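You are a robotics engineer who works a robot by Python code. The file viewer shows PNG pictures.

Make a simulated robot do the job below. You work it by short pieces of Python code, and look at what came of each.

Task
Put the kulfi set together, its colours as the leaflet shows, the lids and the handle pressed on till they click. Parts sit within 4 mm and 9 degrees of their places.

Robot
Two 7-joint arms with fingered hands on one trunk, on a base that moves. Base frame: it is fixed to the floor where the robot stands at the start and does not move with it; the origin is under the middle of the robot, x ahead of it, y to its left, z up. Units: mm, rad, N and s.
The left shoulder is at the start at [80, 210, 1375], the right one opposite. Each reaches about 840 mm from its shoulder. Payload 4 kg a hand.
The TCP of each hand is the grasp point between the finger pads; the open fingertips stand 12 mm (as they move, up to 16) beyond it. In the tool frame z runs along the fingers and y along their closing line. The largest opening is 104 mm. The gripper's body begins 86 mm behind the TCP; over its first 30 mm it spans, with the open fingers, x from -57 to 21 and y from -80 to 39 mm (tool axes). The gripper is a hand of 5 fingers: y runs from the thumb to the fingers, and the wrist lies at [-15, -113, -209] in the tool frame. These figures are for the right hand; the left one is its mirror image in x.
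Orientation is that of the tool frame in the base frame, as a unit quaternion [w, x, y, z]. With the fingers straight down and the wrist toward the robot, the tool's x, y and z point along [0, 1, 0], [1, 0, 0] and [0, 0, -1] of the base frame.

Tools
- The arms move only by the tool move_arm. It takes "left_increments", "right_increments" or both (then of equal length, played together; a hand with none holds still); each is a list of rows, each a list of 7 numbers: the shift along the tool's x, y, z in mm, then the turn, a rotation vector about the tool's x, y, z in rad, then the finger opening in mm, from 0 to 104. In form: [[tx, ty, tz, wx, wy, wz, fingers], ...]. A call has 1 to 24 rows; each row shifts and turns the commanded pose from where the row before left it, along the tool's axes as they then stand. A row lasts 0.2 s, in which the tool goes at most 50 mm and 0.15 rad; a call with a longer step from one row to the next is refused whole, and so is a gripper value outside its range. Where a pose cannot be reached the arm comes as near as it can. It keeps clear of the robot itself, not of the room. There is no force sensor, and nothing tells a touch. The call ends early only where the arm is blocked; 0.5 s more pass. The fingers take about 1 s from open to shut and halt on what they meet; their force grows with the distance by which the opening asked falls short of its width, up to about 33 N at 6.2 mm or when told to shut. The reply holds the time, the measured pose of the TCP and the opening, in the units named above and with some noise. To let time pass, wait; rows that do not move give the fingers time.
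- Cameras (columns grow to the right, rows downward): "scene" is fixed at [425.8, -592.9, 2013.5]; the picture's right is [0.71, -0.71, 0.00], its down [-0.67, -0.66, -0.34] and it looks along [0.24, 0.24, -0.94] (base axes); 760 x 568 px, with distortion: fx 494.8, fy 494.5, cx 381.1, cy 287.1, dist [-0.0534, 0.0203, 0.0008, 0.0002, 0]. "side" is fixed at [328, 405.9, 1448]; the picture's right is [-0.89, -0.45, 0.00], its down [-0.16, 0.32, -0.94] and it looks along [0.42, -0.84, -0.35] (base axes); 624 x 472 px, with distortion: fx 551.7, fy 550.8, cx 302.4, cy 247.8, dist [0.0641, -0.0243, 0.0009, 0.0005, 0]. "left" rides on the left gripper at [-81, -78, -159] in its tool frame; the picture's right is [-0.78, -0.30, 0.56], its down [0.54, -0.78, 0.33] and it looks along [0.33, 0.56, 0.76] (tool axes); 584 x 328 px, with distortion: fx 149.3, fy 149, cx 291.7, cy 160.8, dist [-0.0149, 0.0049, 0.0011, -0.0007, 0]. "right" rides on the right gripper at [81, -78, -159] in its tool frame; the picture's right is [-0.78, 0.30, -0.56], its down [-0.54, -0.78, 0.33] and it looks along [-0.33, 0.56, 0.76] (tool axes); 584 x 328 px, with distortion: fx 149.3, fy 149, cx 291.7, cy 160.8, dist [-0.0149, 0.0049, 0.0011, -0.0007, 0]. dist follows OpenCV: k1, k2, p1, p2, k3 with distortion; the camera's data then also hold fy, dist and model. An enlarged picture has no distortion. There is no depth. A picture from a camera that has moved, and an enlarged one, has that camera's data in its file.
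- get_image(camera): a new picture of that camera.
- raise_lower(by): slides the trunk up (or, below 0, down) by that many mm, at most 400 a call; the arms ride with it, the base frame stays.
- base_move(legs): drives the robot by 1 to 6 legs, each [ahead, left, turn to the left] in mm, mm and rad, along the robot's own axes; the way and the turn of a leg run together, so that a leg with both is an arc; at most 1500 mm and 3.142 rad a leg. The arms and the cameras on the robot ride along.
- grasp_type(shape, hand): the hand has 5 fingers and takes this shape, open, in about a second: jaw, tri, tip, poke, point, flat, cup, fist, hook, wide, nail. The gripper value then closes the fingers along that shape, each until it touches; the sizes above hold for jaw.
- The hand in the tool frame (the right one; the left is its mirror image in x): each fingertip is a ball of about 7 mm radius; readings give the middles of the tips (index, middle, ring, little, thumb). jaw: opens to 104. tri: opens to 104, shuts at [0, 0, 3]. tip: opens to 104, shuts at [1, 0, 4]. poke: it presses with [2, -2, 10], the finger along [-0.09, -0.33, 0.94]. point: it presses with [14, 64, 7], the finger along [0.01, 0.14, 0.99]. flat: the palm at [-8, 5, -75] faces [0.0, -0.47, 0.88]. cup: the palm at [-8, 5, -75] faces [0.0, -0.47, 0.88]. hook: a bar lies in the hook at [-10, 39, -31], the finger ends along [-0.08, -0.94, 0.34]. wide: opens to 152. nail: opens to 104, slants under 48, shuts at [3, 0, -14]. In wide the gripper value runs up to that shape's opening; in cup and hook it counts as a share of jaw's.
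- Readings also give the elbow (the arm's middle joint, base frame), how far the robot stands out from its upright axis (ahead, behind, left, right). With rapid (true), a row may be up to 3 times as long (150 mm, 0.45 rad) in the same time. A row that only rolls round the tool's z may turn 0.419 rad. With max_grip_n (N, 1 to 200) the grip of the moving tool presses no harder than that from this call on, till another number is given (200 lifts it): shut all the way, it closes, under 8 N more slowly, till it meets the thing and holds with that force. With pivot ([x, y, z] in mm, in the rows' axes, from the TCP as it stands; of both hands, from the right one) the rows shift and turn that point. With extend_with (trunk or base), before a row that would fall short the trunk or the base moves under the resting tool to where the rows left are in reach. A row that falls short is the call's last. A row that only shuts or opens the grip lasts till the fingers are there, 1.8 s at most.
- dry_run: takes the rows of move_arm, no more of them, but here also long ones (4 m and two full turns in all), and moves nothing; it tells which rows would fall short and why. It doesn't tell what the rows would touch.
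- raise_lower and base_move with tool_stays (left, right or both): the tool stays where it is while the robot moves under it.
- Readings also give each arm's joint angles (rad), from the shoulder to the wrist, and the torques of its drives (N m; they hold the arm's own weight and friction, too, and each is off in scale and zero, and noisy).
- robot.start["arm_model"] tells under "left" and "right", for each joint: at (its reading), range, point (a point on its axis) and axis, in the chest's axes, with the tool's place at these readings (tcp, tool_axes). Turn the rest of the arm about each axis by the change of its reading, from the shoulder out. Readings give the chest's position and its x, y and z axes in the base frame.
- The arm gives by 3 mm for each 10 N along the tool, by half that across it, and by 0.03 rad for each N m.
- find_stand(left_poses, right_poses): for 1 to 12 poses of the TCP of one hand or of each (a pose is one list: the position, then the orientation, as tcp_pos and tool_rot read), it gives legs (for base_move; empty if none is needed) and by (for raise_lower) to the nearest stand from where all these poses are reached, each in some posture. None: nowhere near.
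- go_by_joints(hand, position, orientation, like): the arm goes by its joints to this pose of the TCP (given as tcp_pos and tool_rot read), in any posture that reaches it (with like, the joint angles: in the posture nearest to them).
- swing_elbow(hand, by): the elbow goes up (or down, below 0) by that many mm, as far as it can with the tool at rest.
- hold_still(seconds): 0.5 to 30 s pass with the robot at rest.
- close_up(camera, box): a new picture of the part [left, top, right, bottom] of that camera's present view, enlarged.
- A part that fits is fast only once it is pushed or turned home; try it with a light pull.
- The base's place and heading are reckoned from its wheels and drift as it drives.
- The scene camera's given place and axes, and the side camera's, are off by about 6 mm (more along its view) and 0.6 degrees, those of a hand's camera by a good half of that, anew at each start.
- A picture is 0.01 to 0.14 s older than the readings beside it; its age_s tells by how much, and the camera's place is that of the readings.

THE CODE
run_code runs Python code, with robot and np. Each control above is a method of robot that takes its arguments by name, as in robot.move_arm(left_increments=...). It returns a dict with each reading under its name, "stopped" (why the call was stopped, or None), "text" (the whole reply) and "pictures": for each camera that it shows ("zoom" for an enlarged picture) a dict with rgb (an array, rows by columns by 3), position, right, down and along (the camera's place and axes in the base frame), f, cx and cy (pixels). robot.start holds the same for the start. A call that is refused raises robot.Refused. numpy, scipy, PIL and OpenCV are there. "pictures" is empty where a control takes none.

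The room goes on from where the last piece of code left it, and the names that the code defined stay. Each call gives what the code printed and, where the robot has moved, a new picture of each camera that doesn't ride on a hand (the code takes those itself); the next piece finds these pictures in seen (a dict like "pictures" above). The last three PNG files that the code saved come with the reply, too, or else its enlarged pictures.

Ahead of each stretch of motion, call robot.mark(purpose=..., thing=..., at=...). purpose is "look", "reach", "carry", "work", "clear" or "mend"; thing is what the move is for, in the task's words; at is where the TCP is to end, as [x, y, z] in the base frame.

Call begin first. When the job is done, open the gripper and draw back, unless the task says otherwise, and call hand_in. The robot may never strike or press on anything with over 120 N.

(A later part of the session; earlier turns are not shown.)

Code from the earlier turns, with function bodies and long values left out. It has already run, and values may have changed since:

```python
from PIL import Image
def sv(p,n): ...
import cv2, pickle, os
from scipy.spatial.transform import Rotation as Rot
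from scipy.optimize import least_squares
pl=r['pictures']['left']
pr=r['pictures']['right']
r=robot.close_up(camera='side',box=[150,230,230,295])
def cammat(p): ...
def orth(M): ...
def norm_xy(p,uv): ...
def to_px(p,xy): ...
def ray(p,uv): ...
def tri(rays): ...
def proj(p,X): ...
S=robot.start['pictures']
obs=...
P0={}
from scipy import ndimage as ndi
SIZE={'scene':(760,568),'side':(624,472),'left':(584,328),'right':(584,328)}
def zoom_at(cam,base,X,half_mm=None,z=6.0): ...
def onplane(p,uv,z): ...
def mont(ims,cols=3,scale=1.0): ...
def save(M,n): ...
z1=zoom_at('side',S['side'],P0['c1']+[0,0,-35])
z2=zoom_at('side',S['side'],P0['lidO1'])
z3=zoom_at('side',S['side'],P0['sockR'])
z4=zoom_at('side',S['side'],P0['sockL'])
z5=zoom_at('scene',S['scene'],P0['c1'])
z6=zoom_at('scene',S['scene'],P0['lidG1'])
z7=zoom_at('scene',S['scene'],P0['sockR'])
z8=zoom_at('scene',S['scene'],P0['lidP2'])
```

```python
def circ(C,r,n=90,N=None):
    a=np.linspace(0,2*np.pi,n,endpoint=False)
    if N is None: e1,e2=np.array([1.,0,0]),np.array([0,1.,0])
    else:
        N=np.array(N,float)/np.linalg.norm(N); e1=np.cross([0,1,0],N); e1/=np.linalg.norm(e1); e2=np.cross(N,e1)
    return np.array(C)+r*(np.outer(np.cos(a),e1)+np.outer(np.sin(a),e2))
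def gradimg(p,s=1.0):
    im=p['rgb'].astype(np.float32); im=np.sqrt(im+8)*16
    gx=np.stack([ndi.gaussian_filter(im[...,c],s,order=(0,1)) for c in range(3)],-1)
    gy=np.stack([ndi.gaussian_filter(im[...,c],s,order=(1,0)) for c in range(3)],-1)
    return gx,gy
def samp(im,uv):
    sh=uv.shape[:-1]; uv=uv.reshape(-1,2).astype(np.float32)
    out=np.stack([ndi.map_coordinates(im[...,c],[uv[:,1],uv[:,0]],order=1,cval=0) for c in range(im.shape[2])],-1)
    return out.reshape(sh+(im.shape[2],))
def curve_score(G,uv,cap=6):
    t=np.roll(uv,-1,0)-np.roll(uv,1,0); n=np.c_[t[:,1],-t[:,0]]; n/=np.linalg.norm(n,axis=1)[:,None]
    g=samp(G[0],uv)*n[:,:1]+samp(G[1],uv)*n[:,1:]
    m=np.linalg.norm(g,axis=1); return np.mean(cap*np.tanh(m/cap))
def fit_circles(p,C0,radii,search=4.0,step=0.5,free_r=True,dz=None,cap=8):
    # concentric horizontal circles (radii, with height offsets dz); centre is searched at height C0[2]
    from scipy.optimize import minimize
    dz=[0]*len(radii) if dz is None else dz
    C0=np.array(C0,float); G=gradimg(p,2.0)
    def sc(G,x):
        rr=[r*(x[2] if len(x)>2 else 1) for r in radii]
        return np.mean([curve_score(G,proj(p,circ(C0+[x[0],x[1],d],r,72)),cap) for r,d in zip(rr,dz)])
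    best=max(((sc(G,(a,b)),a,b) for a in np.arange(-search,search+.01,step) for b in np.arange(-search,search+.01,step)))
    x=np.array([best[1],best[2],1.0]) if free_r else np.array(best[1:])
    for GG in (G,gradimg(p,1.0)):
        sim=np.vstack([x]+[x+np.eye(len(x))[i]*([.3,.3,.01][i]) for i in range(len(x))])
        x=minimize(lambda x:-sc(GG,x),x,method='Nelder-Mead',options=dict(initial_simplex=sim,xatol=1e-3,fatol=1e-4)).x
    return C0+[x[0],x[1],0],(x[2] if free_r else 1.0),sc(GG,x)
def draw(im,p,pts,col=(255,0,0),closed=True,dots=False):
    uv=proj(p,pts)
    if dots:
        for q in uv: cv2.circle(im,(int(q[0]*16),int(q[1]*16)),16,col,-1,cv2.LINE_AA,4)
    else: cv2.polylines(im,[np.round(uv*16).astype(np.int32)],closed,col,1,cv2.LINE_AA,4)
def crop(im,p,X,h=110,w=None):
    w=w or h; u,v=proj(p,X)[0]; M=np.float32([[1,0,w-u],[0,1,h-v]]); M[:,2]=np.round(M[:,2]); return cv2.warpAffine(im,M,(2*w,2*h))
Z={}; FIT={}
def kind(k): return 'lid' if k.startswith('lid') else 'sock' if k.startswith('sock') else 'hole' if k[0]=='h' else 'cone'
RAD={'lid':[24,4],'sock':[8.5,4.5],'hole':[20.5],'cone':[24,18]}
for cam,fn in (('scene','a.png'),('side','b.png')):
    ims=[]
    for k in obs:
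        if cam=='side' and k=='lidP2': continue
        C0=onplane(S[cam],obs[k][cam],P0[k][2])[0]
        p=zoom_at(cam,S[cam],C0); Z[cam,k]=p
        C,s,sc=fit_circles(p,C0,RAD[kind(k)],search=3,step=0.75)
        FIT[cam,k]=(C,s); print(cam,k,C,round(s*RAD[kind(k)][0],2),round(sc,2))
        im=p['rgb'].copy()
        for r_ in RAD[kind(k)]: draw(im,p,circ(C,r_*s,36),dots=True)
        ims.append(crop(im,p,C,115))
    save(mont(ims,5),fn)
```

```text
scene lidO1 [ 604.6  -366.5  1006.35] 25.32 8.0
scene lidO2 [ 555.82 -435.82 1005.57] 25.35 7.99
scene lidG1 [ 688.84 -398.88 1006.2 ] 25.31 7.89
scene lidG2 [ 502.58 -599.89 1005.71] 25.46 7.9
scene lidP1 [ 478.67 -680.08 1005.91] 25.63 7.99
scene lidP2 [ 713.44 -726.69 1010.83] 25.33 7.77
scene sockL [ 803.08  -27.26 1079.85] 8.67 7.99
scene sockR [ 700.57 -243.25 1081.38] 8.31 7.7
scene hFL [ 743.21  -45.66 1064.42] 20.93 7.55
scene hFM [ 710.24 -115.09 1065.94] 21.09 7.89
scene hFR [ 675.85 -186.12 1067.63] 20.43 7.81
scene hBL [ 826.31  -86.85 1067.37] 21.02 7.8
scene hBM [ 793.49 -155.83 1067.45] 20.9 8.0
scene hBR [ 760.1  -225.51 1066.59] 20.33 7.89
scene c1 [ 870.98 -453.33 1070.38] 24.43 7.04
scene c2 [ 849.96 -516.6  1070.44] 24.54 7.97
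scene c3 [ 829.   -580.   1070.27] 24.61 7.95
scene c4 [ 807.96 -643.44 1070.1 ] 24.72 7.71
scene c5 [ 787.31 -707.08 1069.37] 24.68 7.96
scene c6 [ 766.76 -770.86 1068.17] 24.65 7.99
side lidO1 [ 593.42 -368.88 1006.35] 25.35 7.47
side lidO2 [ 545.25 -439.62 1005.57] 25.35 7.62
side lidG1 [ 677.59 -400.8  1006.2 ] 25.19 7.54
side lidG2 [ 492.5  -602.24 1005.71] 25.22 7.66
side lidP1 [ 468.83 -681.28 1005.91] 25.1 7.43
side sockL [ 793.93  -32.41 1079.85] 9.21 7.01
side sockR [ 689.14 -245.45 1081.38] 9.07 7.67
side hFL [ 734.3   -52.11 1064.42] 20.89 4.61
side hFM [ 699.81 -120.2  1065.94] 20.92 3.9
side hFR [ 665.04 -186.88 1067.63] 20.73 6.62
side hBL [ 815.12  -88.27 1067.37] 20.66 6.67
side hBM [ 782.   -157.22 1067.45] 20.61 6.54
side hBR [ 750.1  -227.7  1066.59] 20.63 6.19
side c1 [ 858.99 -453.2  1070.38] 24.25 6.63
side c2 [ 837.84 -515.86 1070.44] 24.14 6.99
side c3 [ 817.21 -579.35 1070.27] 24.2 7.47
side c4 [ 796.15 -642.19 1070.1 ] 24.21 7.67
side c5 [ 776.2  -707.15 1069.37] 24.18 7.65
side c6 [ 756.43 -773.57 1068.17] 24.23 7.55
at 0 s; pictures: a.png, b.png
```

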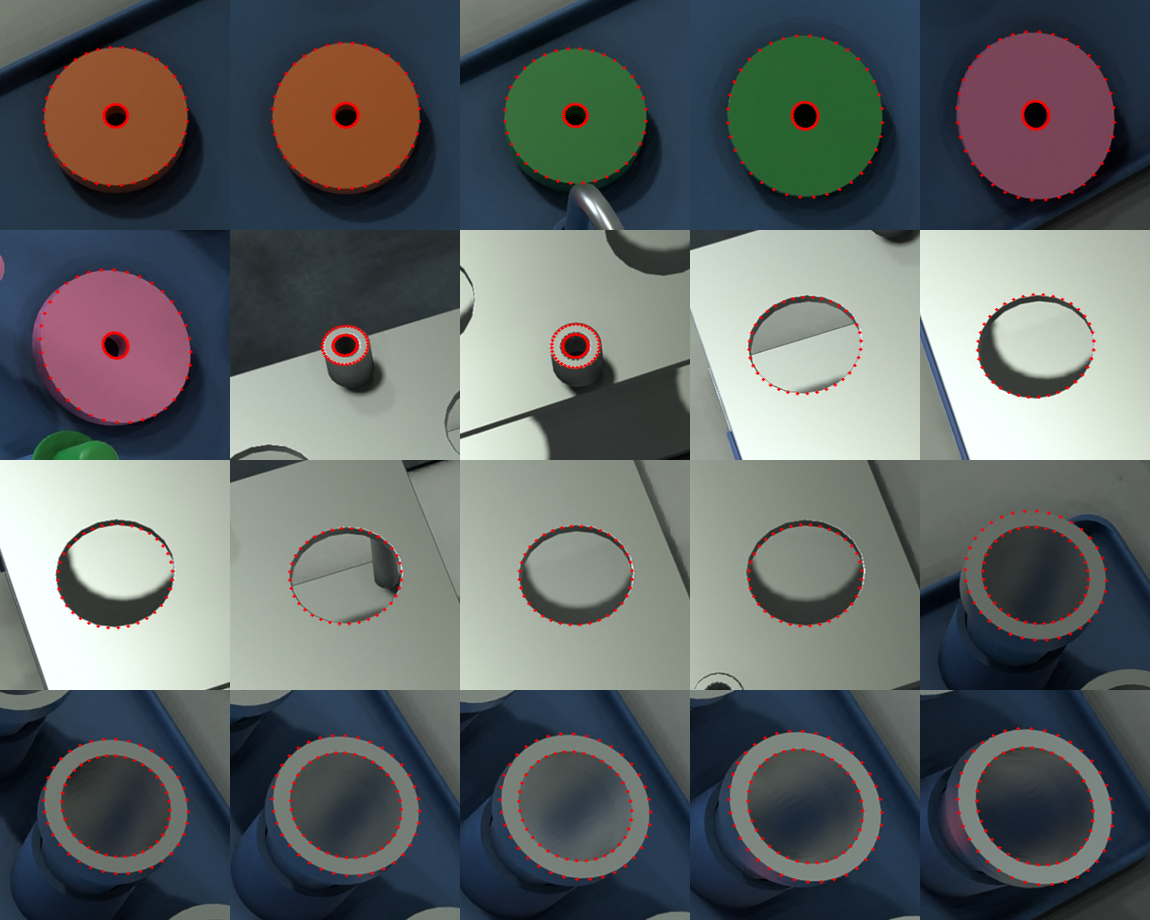

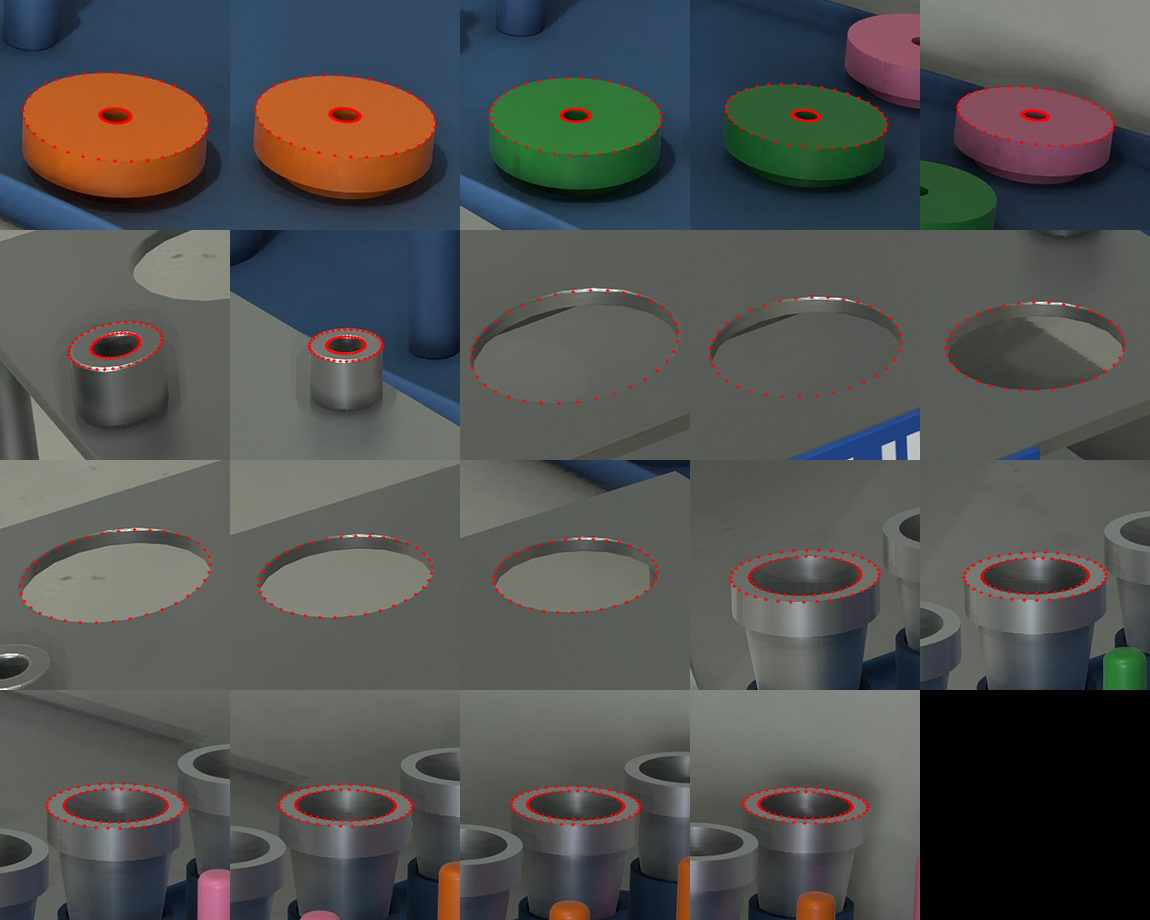

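```python
def edge_pts(p,G,uv,w=3.0,closed=True):
    if closed: t=np.roll(uv,-1,0)-np.roll(uv,1,0)
    else: t=np.gradient(uv,axis=0)
    n=np.c_[t[:,1],-t[:,0]]; n/=np.linalg.norm(n,axis=1)[:,None]
    s=np.arange(-w,w+.01,.25); q=uv[:,None]+n[:,None]*s[None,:,None]
    g=samp(G[0],q)*n[:,None,:1]+samp(G[1],q)*n[:,None,1:]
    m=np.linalg.norm(g,axis=2); i=np.argmax(m,1); mm=m[np.arange(len(m)),i]
    ok=(i>0)&(i<len(s)-1)&(mm>1.5)
    return q[np.arange(len(q)),i],n,ok,mm
def refine(p,C,radii,w=3.0,dz=None,free_r=True):
    G=gradimg(p,1.0); x=np.r_[0,0,radii]; C=np.array(C,float); dz=[0]*len(radii) if dz is None else dz
    for it in range(3):
        E=[edge_pts(p,G,proj(p,circ(C+[x[0],x[1],d],r,120)),w if it<2 else min(w,2)) for r,d in zip(x[2:],dz)]
        def res(y):
            out=[]
            for (q,n,ok,mm),r,r0,d in zip(E,y[2:],radii,dz):
                out.append((((proj(p,circ(C+[y[0],y[1],d],r,120))-q)*n).sum(1))[ok]); out.append([(r-r0)*(0.1 if free_r else 30)])
            return np.concatenate(out)
        s=least_squares(res,x,loss='cauchy',f_scale=0.5); x=s.x
    return C+[x[0],x[1],0],x[2:],np.mean(np.abs(s.fun)<0.8)
RAD={'lid':[25.3,4.2],'sock':[9,4.7],'hole':[20.8],'cone':[24.2,18.3]}
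OB={}
def addobs(cam,k,p,C):
    c=orth(cammat(p))@(C-p['position']); OB[cam,k]=c[:2]/c[2]
for (cam,k),(C,s) in FIT.items():
    p=Z[cam,k]; C2,rr,q=refine(p,C,RAD[kind(k)],w=4); print(cam,k,C2,rr,round(q,2)); addobs(cam,k,p,C2)
for cam,fn in (('left','a.png'),('right','b.png')):
    ims=[]
    for k in obs:
        if cam not in obs[k]: continue
        C0=onplane(S[cam],obs[k][cam],P0[k][2])[0]
        p=zoom_at(cam,S[cam],C0); Z[cam,k]=p
        C,s,sc=fit_circles(p,C0,RAD[kind(k)],search=4,step=1,cap=25,free_r=False)
        C2,rr,q=refine(p,C,RAD[kind(k)],w=2); print(cam,k,C2,rr,round(q,2)); addobs(cam,k,p,C2)
        im=p['rgb'].copy()
        for r_ in rr: draw(im,p,circ(C2,r_,24),dots=True)
        ims.append(cv2.resize(crop(im,p,C,58),None,fx=2,fy=2))
    save(mont(ims,5),fn)
```

```text
scene lidO1 [ 604.63 -366.5  1006.35] [25.32  4.17] 0.99
scene lidO2 [ 555.83 -435.78 1005.57] [25.36  4.17] 1.0
scene lidG1 [ 688.83 -398.93 1006.2 ] [25.32  4.18] 1.0
scene lidG2 [ 502.67 -599.8  1005.71] [25.4   4.14] 1.0
scene lidP1 [ 478.72 -680.05 1005.91] [25.51  4.02] 0.8
scene lidP2 [ 713.29 -726.76 1010.83] [25.28  4.15] 0.99
scene sockL [ 803.18  -27.5  1079.85] [8.73 4.83] 0.98
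scene sockR [ 700.43 -243.16 1081.38] [8.47 5.04] 0.87
scene hFL [ 743.39  -45.39 1064.42] [21.1] 0.97
scene hFM [ 710.06 -115.43 1065.94] [21.] 1.0
scene hFR [ 676.68 -185.38 1067.63] [20.96] 0.97
scene hBL [ 826.33  -86.7  1067.37] [20.99] 0.98
scene hBM [ 793.54 -155.84 1067.45] [20.9] 1.0
scene hBR [ 760.83 -224.72 1066.59] [20.96] 0.98
scene c1 [ 870.99 -453.24 1070.38] [24.28 18.6 ] 1.0
scene c2 [ 850.   -516.58 1070.44] [24.31 18.61] 0.99
scene c3 [ 829.01 -580.   1070.27] [24.33 18.63] 1.0
scene c4 [ 807.98 -643.44 1070.1 ] [24.34 18.67] 1.0
scene c5 [ 787.28 -707.07 1069.37] [24.38 18.68] 1.0
scene c6 [ 766.68 -770.84 1068.17] [24.42 18.68] 1.0
side lidO1 [ 593.41 -368.75 1006.35] [25.24  4.25] 0.99
side lidO2 [ 545.19 -439.46 1005.57] [25.29  4.23] 0.98
side lidG1 [ 677.61 -400.79 1006.2 ] [25.21  4.2 ] 0.99
side lidG2 [ 492.49 -602.17 1005.71] [25.2   4.23] 1.0
side lidP1 [ 468.95 -681.26 1005.91] [25.17  4.17] 0.98
side sockL [ 794.04  -32.55 1079.85] [9.13 4.75] 0.83
side sockR [ 689.41 -245.92 1081.38] [9.12 4.67] 0.83
side hFL [ 734.28  -52.23 1064.42] [20.95] 0.79
side hFM [ 699.7  -120.08 1065.94] [20.84] 0.79
side hFR [ 665.03 -186.96 1067.63] [20.71] 0.79
side hBL [ 815.27  -88.31 1067.37] [20.75] 0.82
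side hBM [ 782.05 -157.41 1067.45] [20.74] 0.77
side hBR [ 750.24 -227.85 1066.59] [20.64] 0.86
side c1 [ 859.03 -453.22 1070.38] [24.14 18.53] 0.99
side c2 [ 837.84 -515.86 1070.44] [24.08 18.51] 1.0
side c3 [ 817.21 -579.29 1070.27] [24.11 18.5 ] 1.0
side c4 [ 796.18 -642.11 1070.1 ] [24.1 18.5] 1.0
side c5 [ 776.19 -707.07 1069.37] [24.11 18.49] 1.0
side c6 [ 756.4  -773.53 1068.17] [24.19 18.56] 1.0
left lidO1 [ 599.34 -362.18 1006.35] [25.25  4.2 ] 0.99
left lidO2 [ 551.71 -432.2  1005.57] [25.24  4.22] 0.99
left lidG1 [ 683.79 -393.49 1006.2 ] [25.2   4.19] 0.98
left sockR [ 693.31 -238.33 1081.38] [9.1  4.59] 0.99
left hFL [ 734.78  -41.16 1064.42] [20.34] 0.65
left hFM [ 701.96 -110.56 1065.94] [20.9] 1.0
left hFR [ 668.65 -180.24 1067.63] [20.75] 1.0
left hBL [ 816.99  -80.57 1067.37] [20.18] 0.86
left hBM [ 783.83 -150.03 1067.45] [19.64] 0.81
left hBR [ 751.97 -219.29 1066.59] [19.99] 0.83
left c1 [ 865.44 -445.63 1070.38] [24.12 18.53] 0.99
right lidO1 [ 598.   -357.79 1006.35] [25.05  4.  ] 1.0
right lidO2 [ 550.57 -426.64 1005.57] [25.04  4.  ] 0.99
right lidG1 [ 681.09 -389.01 1006.2 ] [25.01  3.91] 1.0
right lidG2 [ 498.94 -587.98 1005.71] [24.84  3.96] 0.98
right sockL [ 794.31  -20.41 1079.85] [9.17 4.49] 0.97
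right sockR [ 691.11 -236.18 1081.38] [8.96 4.46] 1.0
right hFL [ 735.71  -38.3  1064.42] [20.79] 0.79
right hFM [ 701.21 -108.67 1065.94] [20.69] 1.0
right hFR [ 666.97 -178.69 1067.63] [20.58] 0.99
right hBL [ 815.73  -79.52 1067.37] [20.49] 0.81
right hBM [ 780.18 -149.79 1067.45] [19.82] 0.88
right hBR [ 751.55 -217.12 1066.59] [20.45] 0.92
at 0 s; pictures: a.png, b.png
```

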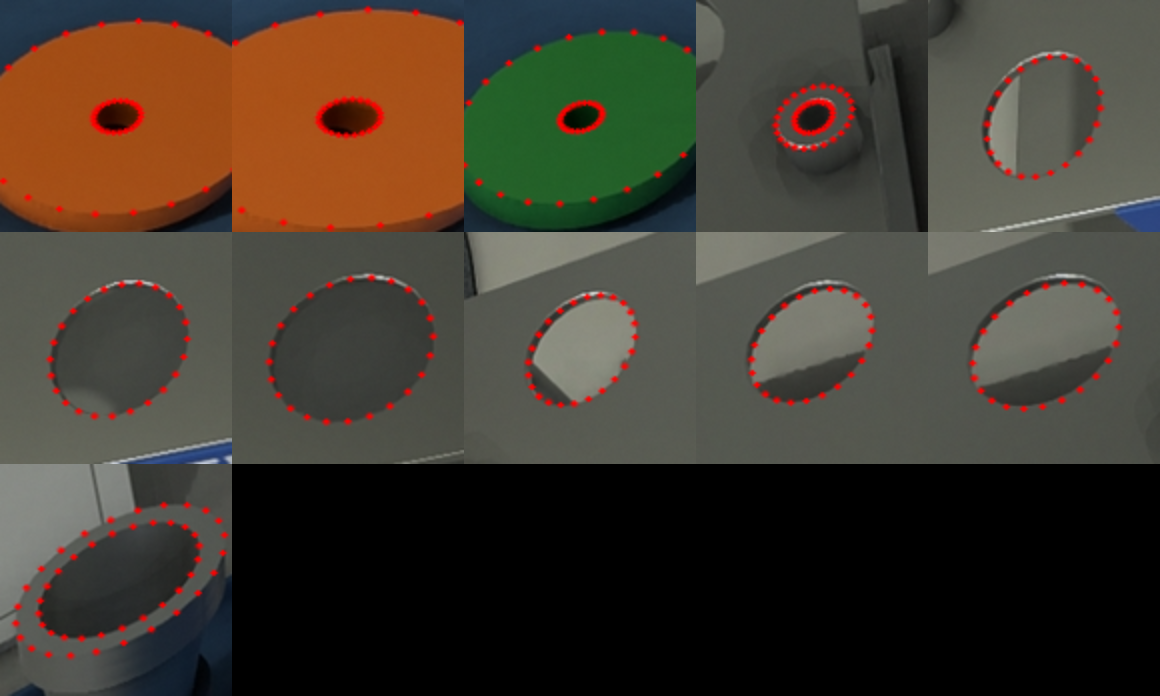

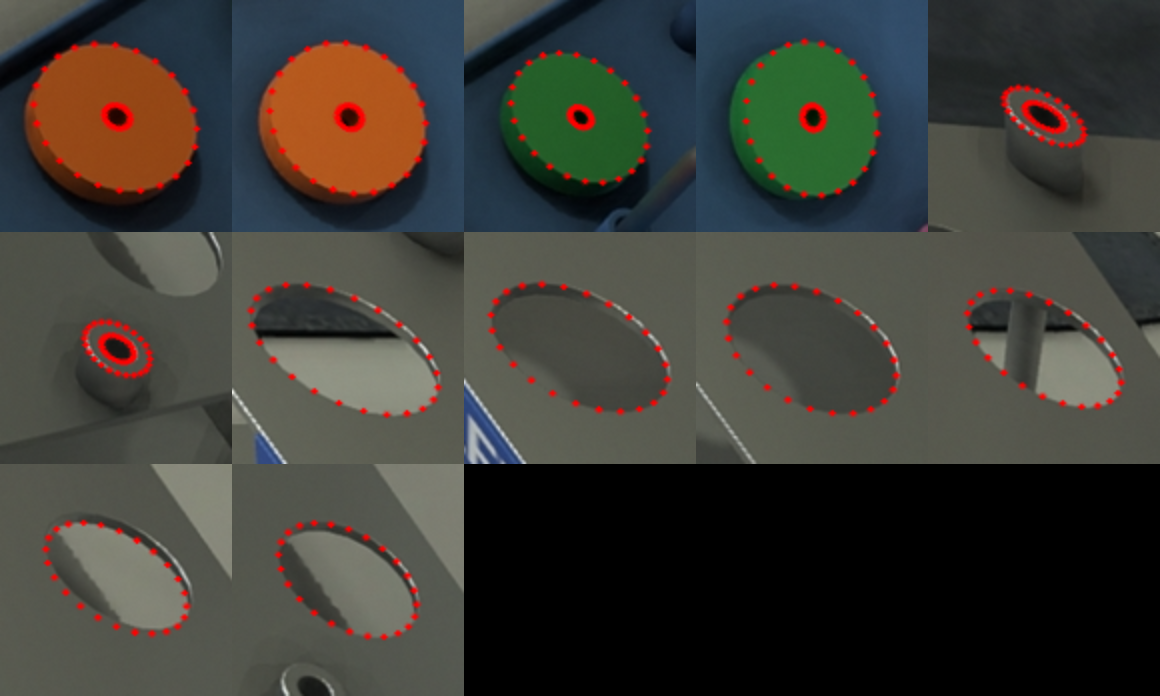

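```python
for cam in ('left','right'):
    for k in ('hFL','hBL','hBM','hBR'): OB.pop((cam,k),None)
cams=['scene','side','left','right']; keys=list(obs)
def corr(p,c):
    q=dict(p); M=orth(cammat(p)); q['position']=np.array(p['position'],float)+M.T@c[:3]
    M2=Rot.from_rotvec(c[3:]).as_matrix().T@M; q['right'],q['down'],q['along']=M2; return q
def nproj(p,X):
    c=(np.atleast_2d(X)-p['position'])@cammat(p).T; return c[:,:2]/c[:,2:],c[:,2]
kinds=['lid','sock','hole','cone']
def unpack(x):
    CC={c:x[6*i:6*i+6] for i,c in enumerate(cams)}; zz=dict(zip(kinds,x[24:28]))
    PP={k:np.r_[x[28+2*i:30+2*i],zz[kind(k)]] for i,k in enumerate(keys)}; return CC,PP
def res(x):
    CC,PP=unpack(x); out=[]; PC={c:corr(S[c],CC[c]) for c in cams}
    for (c,k),xy in OB.items():
        q,d=nproj(PC[c],PP[k]); out+=list((q[0]-xy)*d[0]/0.15)
    for c in cams:
        s=1 if c in('scene','side') else 0.55
        out+=list(CC[c][:3]/(np.array([3.5,3.5,6])*s))+list(CC[c][3:]/(np.radians(0.35)*s))
    return np.array(out)
x0=np.r_[np.zeros(24),1006,1080,1067,1070,np.concatenate([P0[k][:2] for k in keys])]
sol=least_squares(res,x0,loss='soft_l1',f_scale=2,x_scale='jac'); CC,PP=unpack(sol.x)
for c in cams: print(c,CC[c][:3],np.degrees(CC[c][3:]))
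for k in keys: print(k,PP[k])
print(np.round(sol.fun[:2*len(OB)]*0.15,2))
cov=np.linalg.inv(sol.jac.T@sol.jac); print(np.sqrt(np.diag(cov))[24:32])
print('sock dist',np.linalg.norm(PP['sockL']-PP['sockR']),[np.linalg.norm(PP[a]-PP[b]) for a,b in (('hFL','hFM'),('hFM','hFR'),('hBL','hBM'),('hBM','hBR'),('hFL','hBL'),('hFM','hBM'),('hFR','hBR'),('c1','c2'),('c2','c3'),('c3','c4'),('c4','c5'),('c5','c6'))])
```

```text
scene [-1.31  3.39  8.42] [ 0.12 -0.52 -0.4 ]
side [-1.86  4.39  2.38] [ 0.18 -0.24 -0.17]
left [-0.26  0.43  0.82] [0.   0.13 0.17]
right [ 2.33 -0.7  -4.66] [-0.2   0.2  -0.26]
lidO1 [ 596.58 -360.72 1008.7 ]
lidO2 [ 548.88 -429.82 1008.7 ]
lidG1 [ 680.06 -391.99 1008.7 ]
lidG2 [ 497.8 -592.4 1008.7]
lidP1 [ 474.98 -671.92 1008.7 ]
lidP2 [ 708.15 -716.33 1008.7 ]
sockL [ 790.17  -23.77 1082.85]
sockR [ 690.56 -238.01 1082.85]
hFL [ 730.67  -42.45 1068.61]
hFM [ 698.68 -111.32 1068.61]
hFR [ 666.56 -180.34 1068.61]
hBL [ 814.07  -81.24 1068.61]
hBM [ 782.07 -150.22 1068.61]
hBR [ 750.09 -219.09 1068.61]
c1 [ 860.74 -444.41 1071.73]
c2 [ 840.45 -507.26 1071.73]
c3 [ 820.17 -570.15 1071.73]
c4 [ 799.79 -632.97 1071.73]
c5 [ 779.58 -695.87 1071.73]
c6 [ 759.24 -758.71 1071.73]
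[ 0.05  0.07  0.03 -0.03 -0.03 -0.02 -0.04 -0.02  0.04 -0.05  0.   -0.    0.13 -0.06  0.06  0.07 -0.02 -0.02 -0.12 -0.03 -0.16  0.08  0.03  0.03 -0.01  0.09
  0.02 -0.11  0.   -0.01 -0.02  0.02  0.03 -0.02 -0.   -0.02  0.01 -0.02 -0.02  0.06 -0.06 -0.05 -0.03 -0.01 -0.07 -0.05  0.    0.    0.06  0.02  0.03  0.01
  0.09 -0.05  0.01 -0.04 -0.03  0.08 -0.02  0.04 -0.01  0.06 -0.08 -0.01  0.1  -0.    0.03 -0.02 -0.02 -0.03  0.02  0.06  0.02 -0.04  0.03  0.02 -0.07  0.02
 -0.06  0.02  0.01 -0.02  0.11  0.03 -0.08  0.01  0.01 -0.01  0.03 -0.03 -0.02 -0.   -0.06  0.08 -0.06  0.07 -0.01 -0.05  0.06  0.   -0.13  0.08 -0.02 -0.07
  0.12  0.03  0.13 -0.15]
[3.4  3.06 3.12 3.14 2.13 1.68 2.02 1.84]
sock dist 236.26243370893363 [np.float64(75.93263746927128), np.float64(76.13053071015062), np.float64(76.03819550138711), np.float64(75.93983292947979), np.float64(91.97345129222865), np.float64(92.01235189693057), np.float64(92.0764831893581), np.float64(66.03856472474584), np.float64(66.08408769352525), np.float64(66.03855144296017), np.float64(66.06751496277742), np.float64(66.04931081440978)]
at 0 s; pictures: none, as the robot has not moved
```

```python
SC={c:corr(S[c],CC[c]) for c in cams}
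def zm(cam,X,half=None,base=None):
    b=base if base is not None else SC[cam]
    return corr(zoom_at(cam,b,X,half),CC[cam])
def T(d): 
    X,e=tri([ray(SC[c],uv) for c,uv in d.items()]); return X,e
st={'sG1':((438,272),(295.5,252)),'sP1':((455,300),(320.5,243)),'sO1':((471.5,329),(343.5,235)),'sO2':((488.5,360),(364.5,228)),'sP2':((507,394),(384.5,221)),'sG2':((526,426),(402.5,214))}
for k,(a,b) in st.items():
    X,e=T({'scene':a,'side':b}); print(k,X,e); P0[k]=X
print('hL',T({'scene':(404.5,324),'side':(354.5,301)}),'hR',T({'scene':(461.5,429),'side':(428,266)}))
ims=[];ims2=[]
for k in st:
    p=zm('side',P0[k]+[0,0,-35]); Z['side',k]=p; ims.append(crop(p['rgb'],p,P0[k]+[0,0,-35],200,100))
    p=zm('scene',P0[k]); Z['scene',k]=p; ims2.append(crop(p['rgb'],p,P0[k]+[0,0,-25],100))
save(mont(ims,6),'a.png'); save(mont(ims2,6),'b.png')
```

```text
sG1 [ 754.84 -410.28 1091.6 ] [0.4, 0.4]
sP1 [ 735.43 -473.68 1091.51] [0.2, 0.2]
sO1 [ 714.85 -535.24 1091.56] [0.2, 0.2]
sO2 [ 694.17 -597.45 1090.3 ] [1.1, 1.1]
sP2 [ 672.72 -662.88 1089.23] [2.6, 2.6]
sG2 [ 653.1  -724.27 1090.77] [2.3, 2.3]
hL (array([ 647.29, -425.68, 1012.54]), [1.6, 1.6]) hR (array([ 575.5 , -651.43, 1010.45]), [1.7, 1.7])
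at 0 s; pictures: a.png, b.png
```

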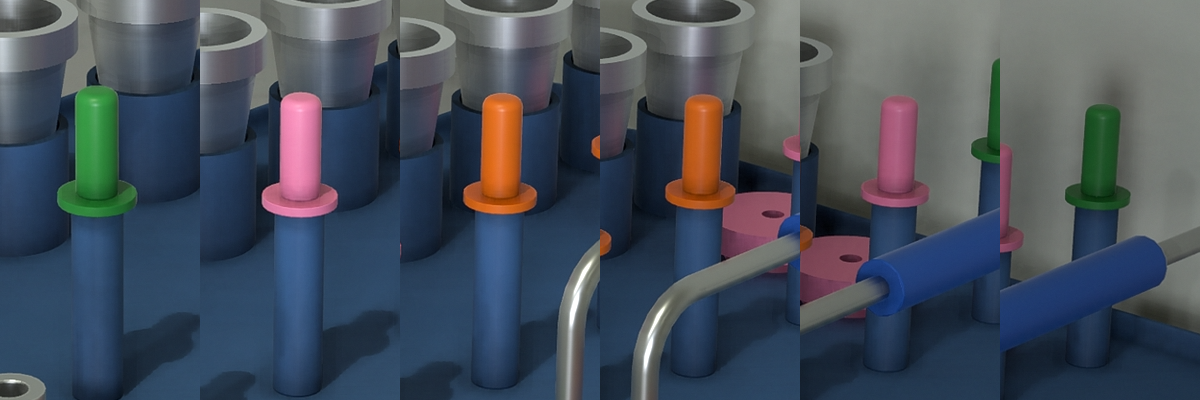

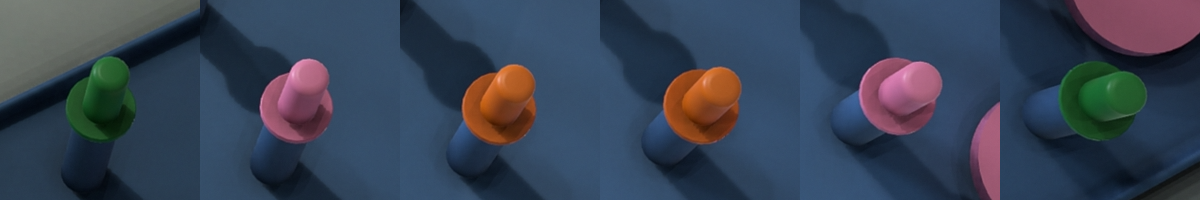

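```python
def fit_rings(p,xy,rings,w=4):
    G=gradimg(p,1.0); out=[]
    for (r,z,part) in rings:
        x=np.array([r,z],float)
        d=np.array(p['position'][:2])-xy; a0=np.arctan2(d[1],d[0]); a=np.linspace(0,2*np.pi,120,endpoint=False)
        sel=np.cos(a-a0)>-0.05 if part=='front' else np.cos(a-a0)<0.05 if part=='back' else np.ones(120,bool)
        for it in range(3):
            q,n,ok,mm=edge_pts(p,G,proj(p,circ(np.r_[xy,x[1]],x[0],120)),w if it<2 else 2); ok&=sel
            x=least_squares(lambda y:(((proj(p,circ(np.r_[xy,y[1]],y[0],120))-q)*n).sum(1))[ok],x,loss='cauchy',f_scale=.5).x
        out.append(x)
    return np.array(out)
def show_rings(p,xy,rings,im=None):
    im=p['rgb'].copy() if im is None else im
    for r,z in [q[:2] for q in rings]: draw(im,p,circ(np.r_[xy,z],r,24),dots=True)
    return im
ims=[]
p=zm('side',PP['c1']+[0,0,-40]); R_=fit_rings(p,PP['c1'][:2],[(24.2,1060,'front'),(20.5,1028,'front'),(20.5,989,'front')],6); print('cone',R_); ims.append(show_rings(p,PP['c1'][:2],R_))
p=zm('side',PP['lidG2']); R_=fit_rings(p,PP['lidG2'][:2],[(25.2,997,'front'),(16,989,'front')],6); print('lid',R_); ims.append(show_rings(p,PP['lidG2'][:2],R_))
p=zm('side',P0['sG1']+[0,0,-50]); R_=fit_rings(p,P0['sG1'][:2],[(11.5,1060,'all'),(11.5,1057,'front'),(7.5,989,'front')],5); print('stick',R_); ims.append(show_rings(p,P0['sG1'][:2],np.r_[R_,[[6,1090]]]))
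p=zm('side',PP['sockL']); R_=fit_rings(p,PP['sockL'][:2],[(9,1069,'front')],5); print('sock',R_); ims.append(show_rings(p,PP['sockL'][:2],R_))
save(mont(ims,2),'a.png')
p=zm('side',[612,-538,1040],110); q=zm('scene',[612,-538,1040],140)
save(mont([p['rgb'],q['rgb']],2),'b.png'); Z['side','H']=p; Z['scene','H']=q
```

```text
cone [[  23.95 1059.73]
 [  20.52 1026.74]
 [  20.32  991.61]]
lid [[ 24.92 997.65]
 [ 15.62 990.59]]
stick [[  11.48 1058.98]
 [  11.07 1055.77]
 [   6.65  991.33]]
sock [[   8.82 1068.67]]
at 0 s; pictures: a.png, b.png
```

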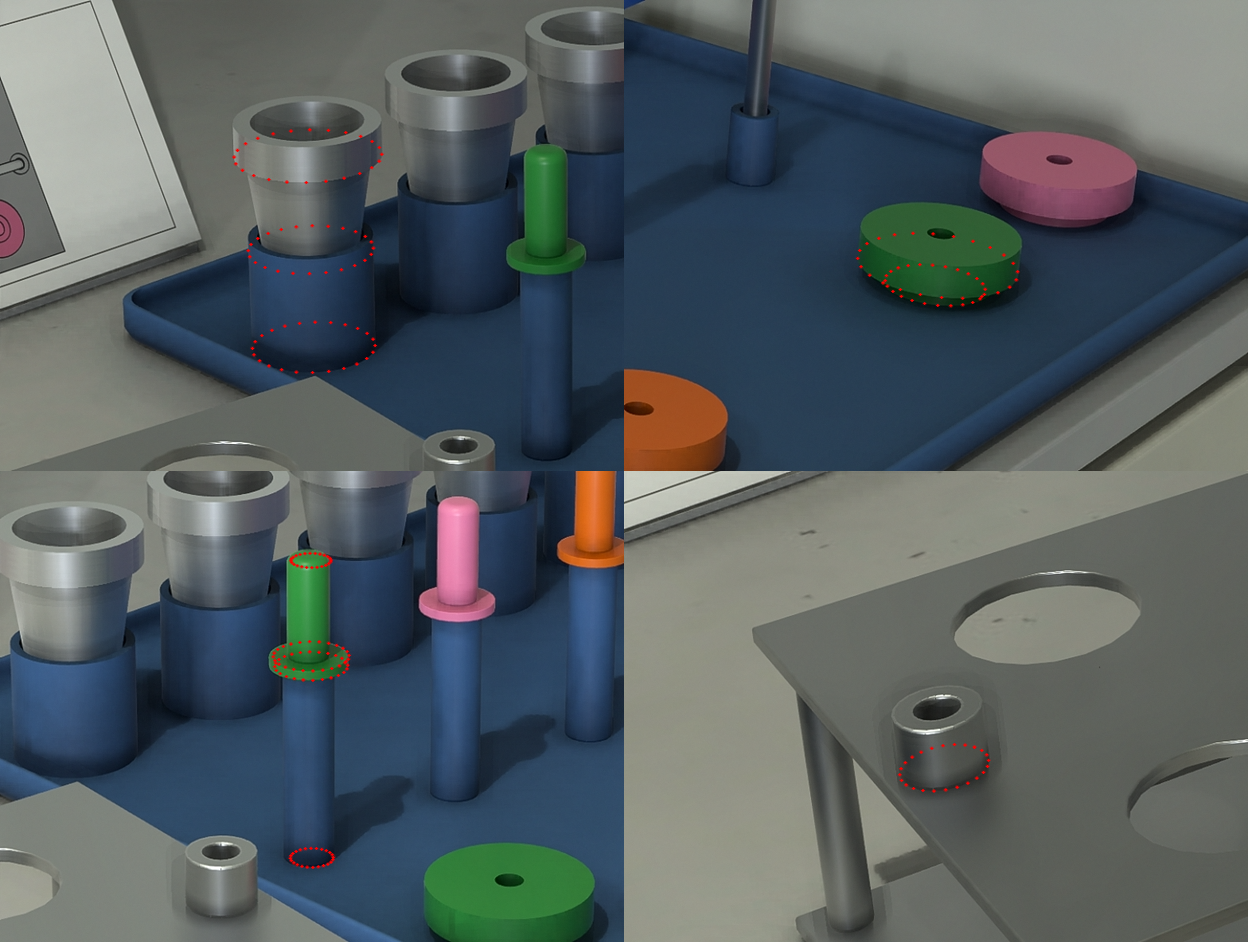

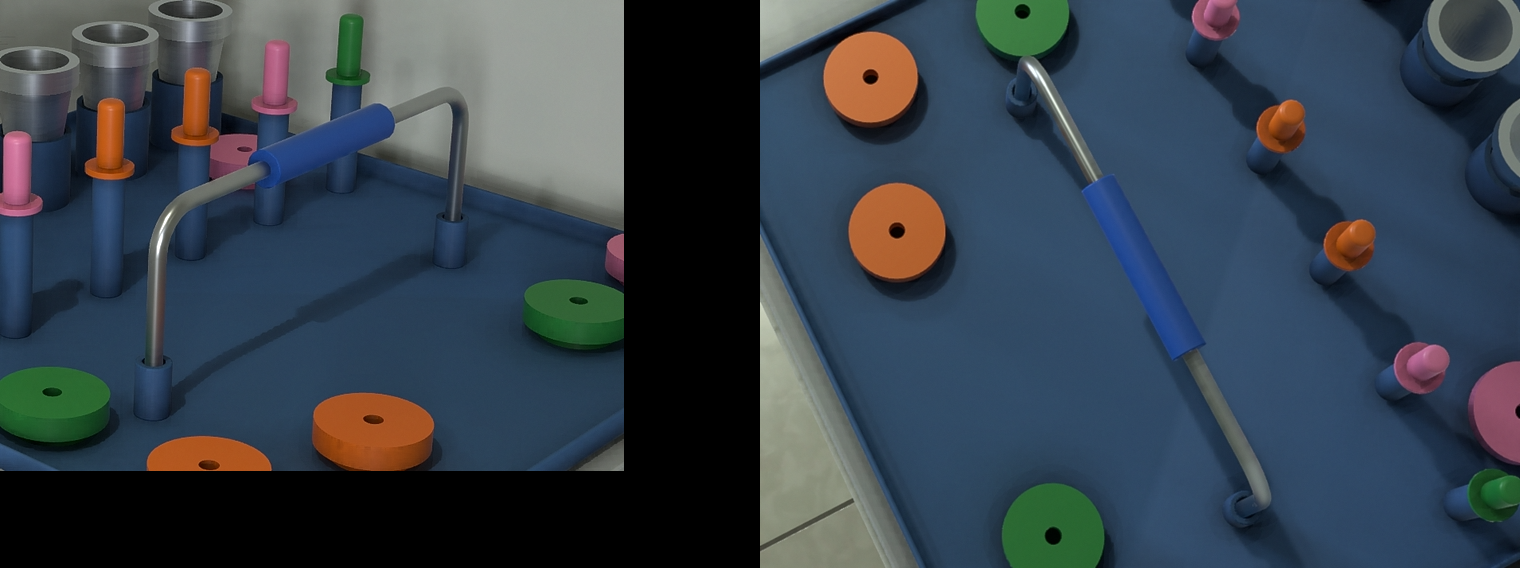

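```python
a,b=Z['side','H'],Z['scene','H']
for n,u,v in (('holdL',(153.5,361),(261.5,96)),('holdR',(451.5,217),(484,508)),('gripL',(263,168),(339,183)),('gripR',(384,119),(428,349))):
    print(n,tri([ray(a,u),ray(b,v)]))
for k in st:
    Cs=[]
    for cam in ('scene','side'):
        p=Z[cam,k]; C=np.r_[P0[k][:2],1059.0]
        C,s,sc=fit_circles(p,C,[11.3],search=3,step=.5,cap=20,free_r=False); C,rr,q=refine(p,C,[11.3],w=2); Cs.append(C); print(k,cam,C,rr,round(q,2))
    X,e=tri([(Z[c,k]['position'],(C-Z[c,k]['position'])/np.linalg.norm(C-Z[c,k]['position'])) for c,C in zip(('scene','side'),Cs)]); print('  ',X,e); PP[k]=np.r_[Cs[0][:2],1091]
fw=np.array([0.9516,-0.3073,0]); lf=np.array([0.3073,0.9516,0])
def TF(X): X=np.atleast_2d(X); return np.c_[X@fw,X@lf,X[:,2]]
zt=987.7
print('table front',TF(onplane(SC['scene'],[(160,2),(240,170),(320,343),(410,523)],zt)))
print('table right',TF(onplane(SC['scene'],[(412,525),(600,421),(755,332)],zt)))
print('tray',TF(onplane(SC['scene'],[(324,324),(410,506),(595,406),(494,243)],1000)))
print('wall floor',TF(onplane(SC['scene'],[(275,563),(330,534),(390,500)],0)))
print('wall floor r',TF(onplane(SC['right'],[(470/2,452/2),(355/2,570/2)],0)))
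print('base front',onplane(SC['scene'],[(160,357),(215,357),(245,380),(125,385)],250),onplane(SC['right'],[(190/2,400/2),(275/2,428/2),(285/2,490/2),(190/2,600/2)],250))
for n,d in {'leafBL':{'scene':(433,122),'side':(33,338)},'leafBR':{'scene':(524.5,259),'side':(238,267)},'leafTR':{'scene':(630,169),'side':(188,137)},'leafTL':{'scene':(506,15),'left':(528/2,68/2)},'base1':{'left':(812/2,508/2),'right':(275/2,428/2)},'base2':{'left':(752/2,528/2),'right':(190/2,400/2)}}.items():
    X,e=T(d); print(n,X,e,TF(X))
for k in PP: print(k,TF(PP[k]))
```

```text
holdL (array([ 645.56, -425.81, 1016.02]), [1.1, 1.1])
holdR (array([ 573.49, -648.86, 1016.75]), [0.4, 0.4])
gripL (array([ 624.27, -494.59, 1086.96]), [0.0, 0.0])
gripR (array([ 595.03, -578.7 , 1088.69]), [1.5, 1.5])
sG1 scene [ 755.5 -410.2 1059. ] [11.64] 0.83
sG1 side [ 755.89 -410.37 1059.  ] [11.96] 0.93
   [ 755.63 -410.16 1059.06] [0.1, 0.1]
sP1 scene [ 733.96 -472.82 1059.  ] [10.98] 0.69
sP1 side [ 735.51 -473.09 1059.  ] [11.94] 0.88
   [ 734.61 -472.62 1059.06] [0.7, 0.7]
sO1 scene [ 713.97 -535.6  1059.  ] [11.24] 0.72
sO1 side [ 715.32 -535.88 1059.  ] [11.99] 0.94
   [ 714.54 -535.44 1059.07] [0.6, 0.6]
sO2 scene [ 694.61 -598.96 1059.  ] [12.14] 0.9
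sO2 side [ 694.89 -598.56 1059.  ] [11.95] 0.94
   [ 694.84 -598.92 1058.83] [0.2, 0.2]
sP2 scene [ 674.26 -661.76 1059.  ] [12.21] 0.99
sP2 side [ 674.61 -661.35 1059.  ] [11.81] 0.85
   [ 674.52 -661.73 1058.83] [0.2, 0.2]
sG2 scene [ 653.94 -724.95 1059.  ] [11.81] 0.7
sG2 side [ 654.21 -724.08 1059.  ] [11.81] 0.91
   [ 654.24 -724.95 1058.67] [0.2, 0.2]
table front [[ 570.81  957.75  987.7 ]
 [ 576.43  319.85  987.7 ]
 [ 574.41 -156.27  987.7 ]
 [ 581.87 -548.42  987.7 ]]
table right [[ 583.61 -553.19  987.7 ]
 [1009.13 -556.13  987.7 ]
 [1418.74 -557.79  987.7 ]]
tray [[ 598.97 -126.11 1000.  ]
 [ 595.6  -520.96 1000.  ]
 [1011.83 -525.75 1000.  ]
 [1015.51 -126.64 1000.  ]]
wall floor [[  75.92 -560.71    0.  ]
 [ 296.57 -561.62    0.  ]
 [ 547.79 -556.1     0.  ]]
wall floor r [[ 623.28 -571.9     0.  ]
 [ 118.35 -547.21   -0.  ]]
base front [[100.73 239.38 250.  ]
 [245.65  97.5  250.  ]
 [271.02 -43.5  250.  ]
 [-51.42 246.02 250.  ]] [[ 246.49   76.05  250.  ]
 [ 252.8  -121.12  250.  ]
 [ 126.03 -244.85  250.  ]
 [-111.64 -231.95  250.  ]]
leafBL [1075.24 -107.3   991.56] [0.6, 0.6] [[1056.17  228.32  991.56]]
leafBR [ 946.79 -506.07  993.  ] [2.8, 2.8] [[1056.48 -190.63  993.  ]]
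leafTR [1086.79 -549.31 1251.41] [0.8, 0.8] [[1202.99 -188.75 1251.41]]
leafTL [1208.5  -154.56 1256.73] [0.0, 0.0] [[1197.51  224.29 1256.73]]
base1 [247.12 -96.6  128.28] [3.0, 3.0] [[264.85 -15.98 128.28]]
base2 [244.88 107.03 156.92] [1.6, 1.6] [[200.14 177.1  156.92]]
lidO1 [[ 678.55 -159.93 1008.7 ]]
lidO2 [[ 654.4  -240.34 1008.7 ]]
lidG1 [[ 767.61 -164.03 1008.7 ]]
lidG2 [[ 655.75 -410.76 1008.7 ]]
lidP1 [[ 658.47 -493.44 1008.7 ]]
lidP2 [[ 894.   -464.04 1008.7 ]]
sockL [[ 759.23  220.2  1082.85]]
sockR [[ 730.28  -14.28 1082.85]]
hFL [[ 708.35  184.14 1068.61]]
hFM [[ 699.07  108.77 1068.61]]
hFR [[ 689.72   33.22 1068.61]]
hBL [[ 799.63  172.86 1068.61]]
hBM [[ 790.38   97.38 1068.61]]
hBR [[ 781.11   22.01 1068.61]]
c1 [[ 955.65 -158.4  1071.73]]
c2 [[ 955.65 -224.43 1071.73]]
c3 [[ 955.68 -290.52 1071.73]]
c4 [[ 955.59 -356.56 1071.73]]
c5 [[ 955.69 -422.62 1071.73]]
c6 [[ 955.64 -488.67 1071.73]]
sG1 [[ 844.99 -158.18 1091.  ]]
sP1 [[ 843.73 -224.39 1091.  ]]
sO1 [[ 844.   -290.27 1091.  ]]
sO2 [[ 845.05 -356.52 1091.  ]]
sP2 [[ 844.99 -422.53 1091.  ]]
sG2 [[ 845.06 -488.9  1091.  ]]
at 0 s; pictures: none, as the robot has not moved
```

```python
def W(F,L,z=0): return fw*F+lf*L+np.array([0,0,z])
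def zb(cam,box): return corr(robot.close_up(camera=cam,box=box)['pictures']['zoom'],CC[cam])
a=zb('side',[470,250,574,328]); b=zb('scene',[370,470,496,565]); c=zb('side',[190,160,294,238]); d=zb('right',[310,100,407,155])
ia,ib,ic,id_=[x['rgb'].copy() for x in (a,b,c,d)]
for im,p in ((ia,a),(ib,b),(ic,c),(id_,d)):
    draw(im,p,np.array([W(F,-555,zt) for F in np.arange(580,1500,20)]),dots=True)
save(mont([ia,ib,ic,id_],2),'a.png')
e=zb('side',[290,0,490,200]); f=zb('side',[480,30,624,140]); g=zb('scene',[200,340,340,460]); h=zb('scene',[80,110,240,230])
save(mont([x['rgb'] for x in (e,f,g,h)],2),'b.png')
print(T({'side':(237,197),'right':(710/2,258/2)}),TF(T({'side':(237,197),'right':(710/2,258/2)})[0]))
```

```text
(array([1265.88, -996.12,  988.11]), [0.3, 0.3]) [[1510.72 -558.9   988.11]]
at 0 s; pictures: a.png, b.png
```

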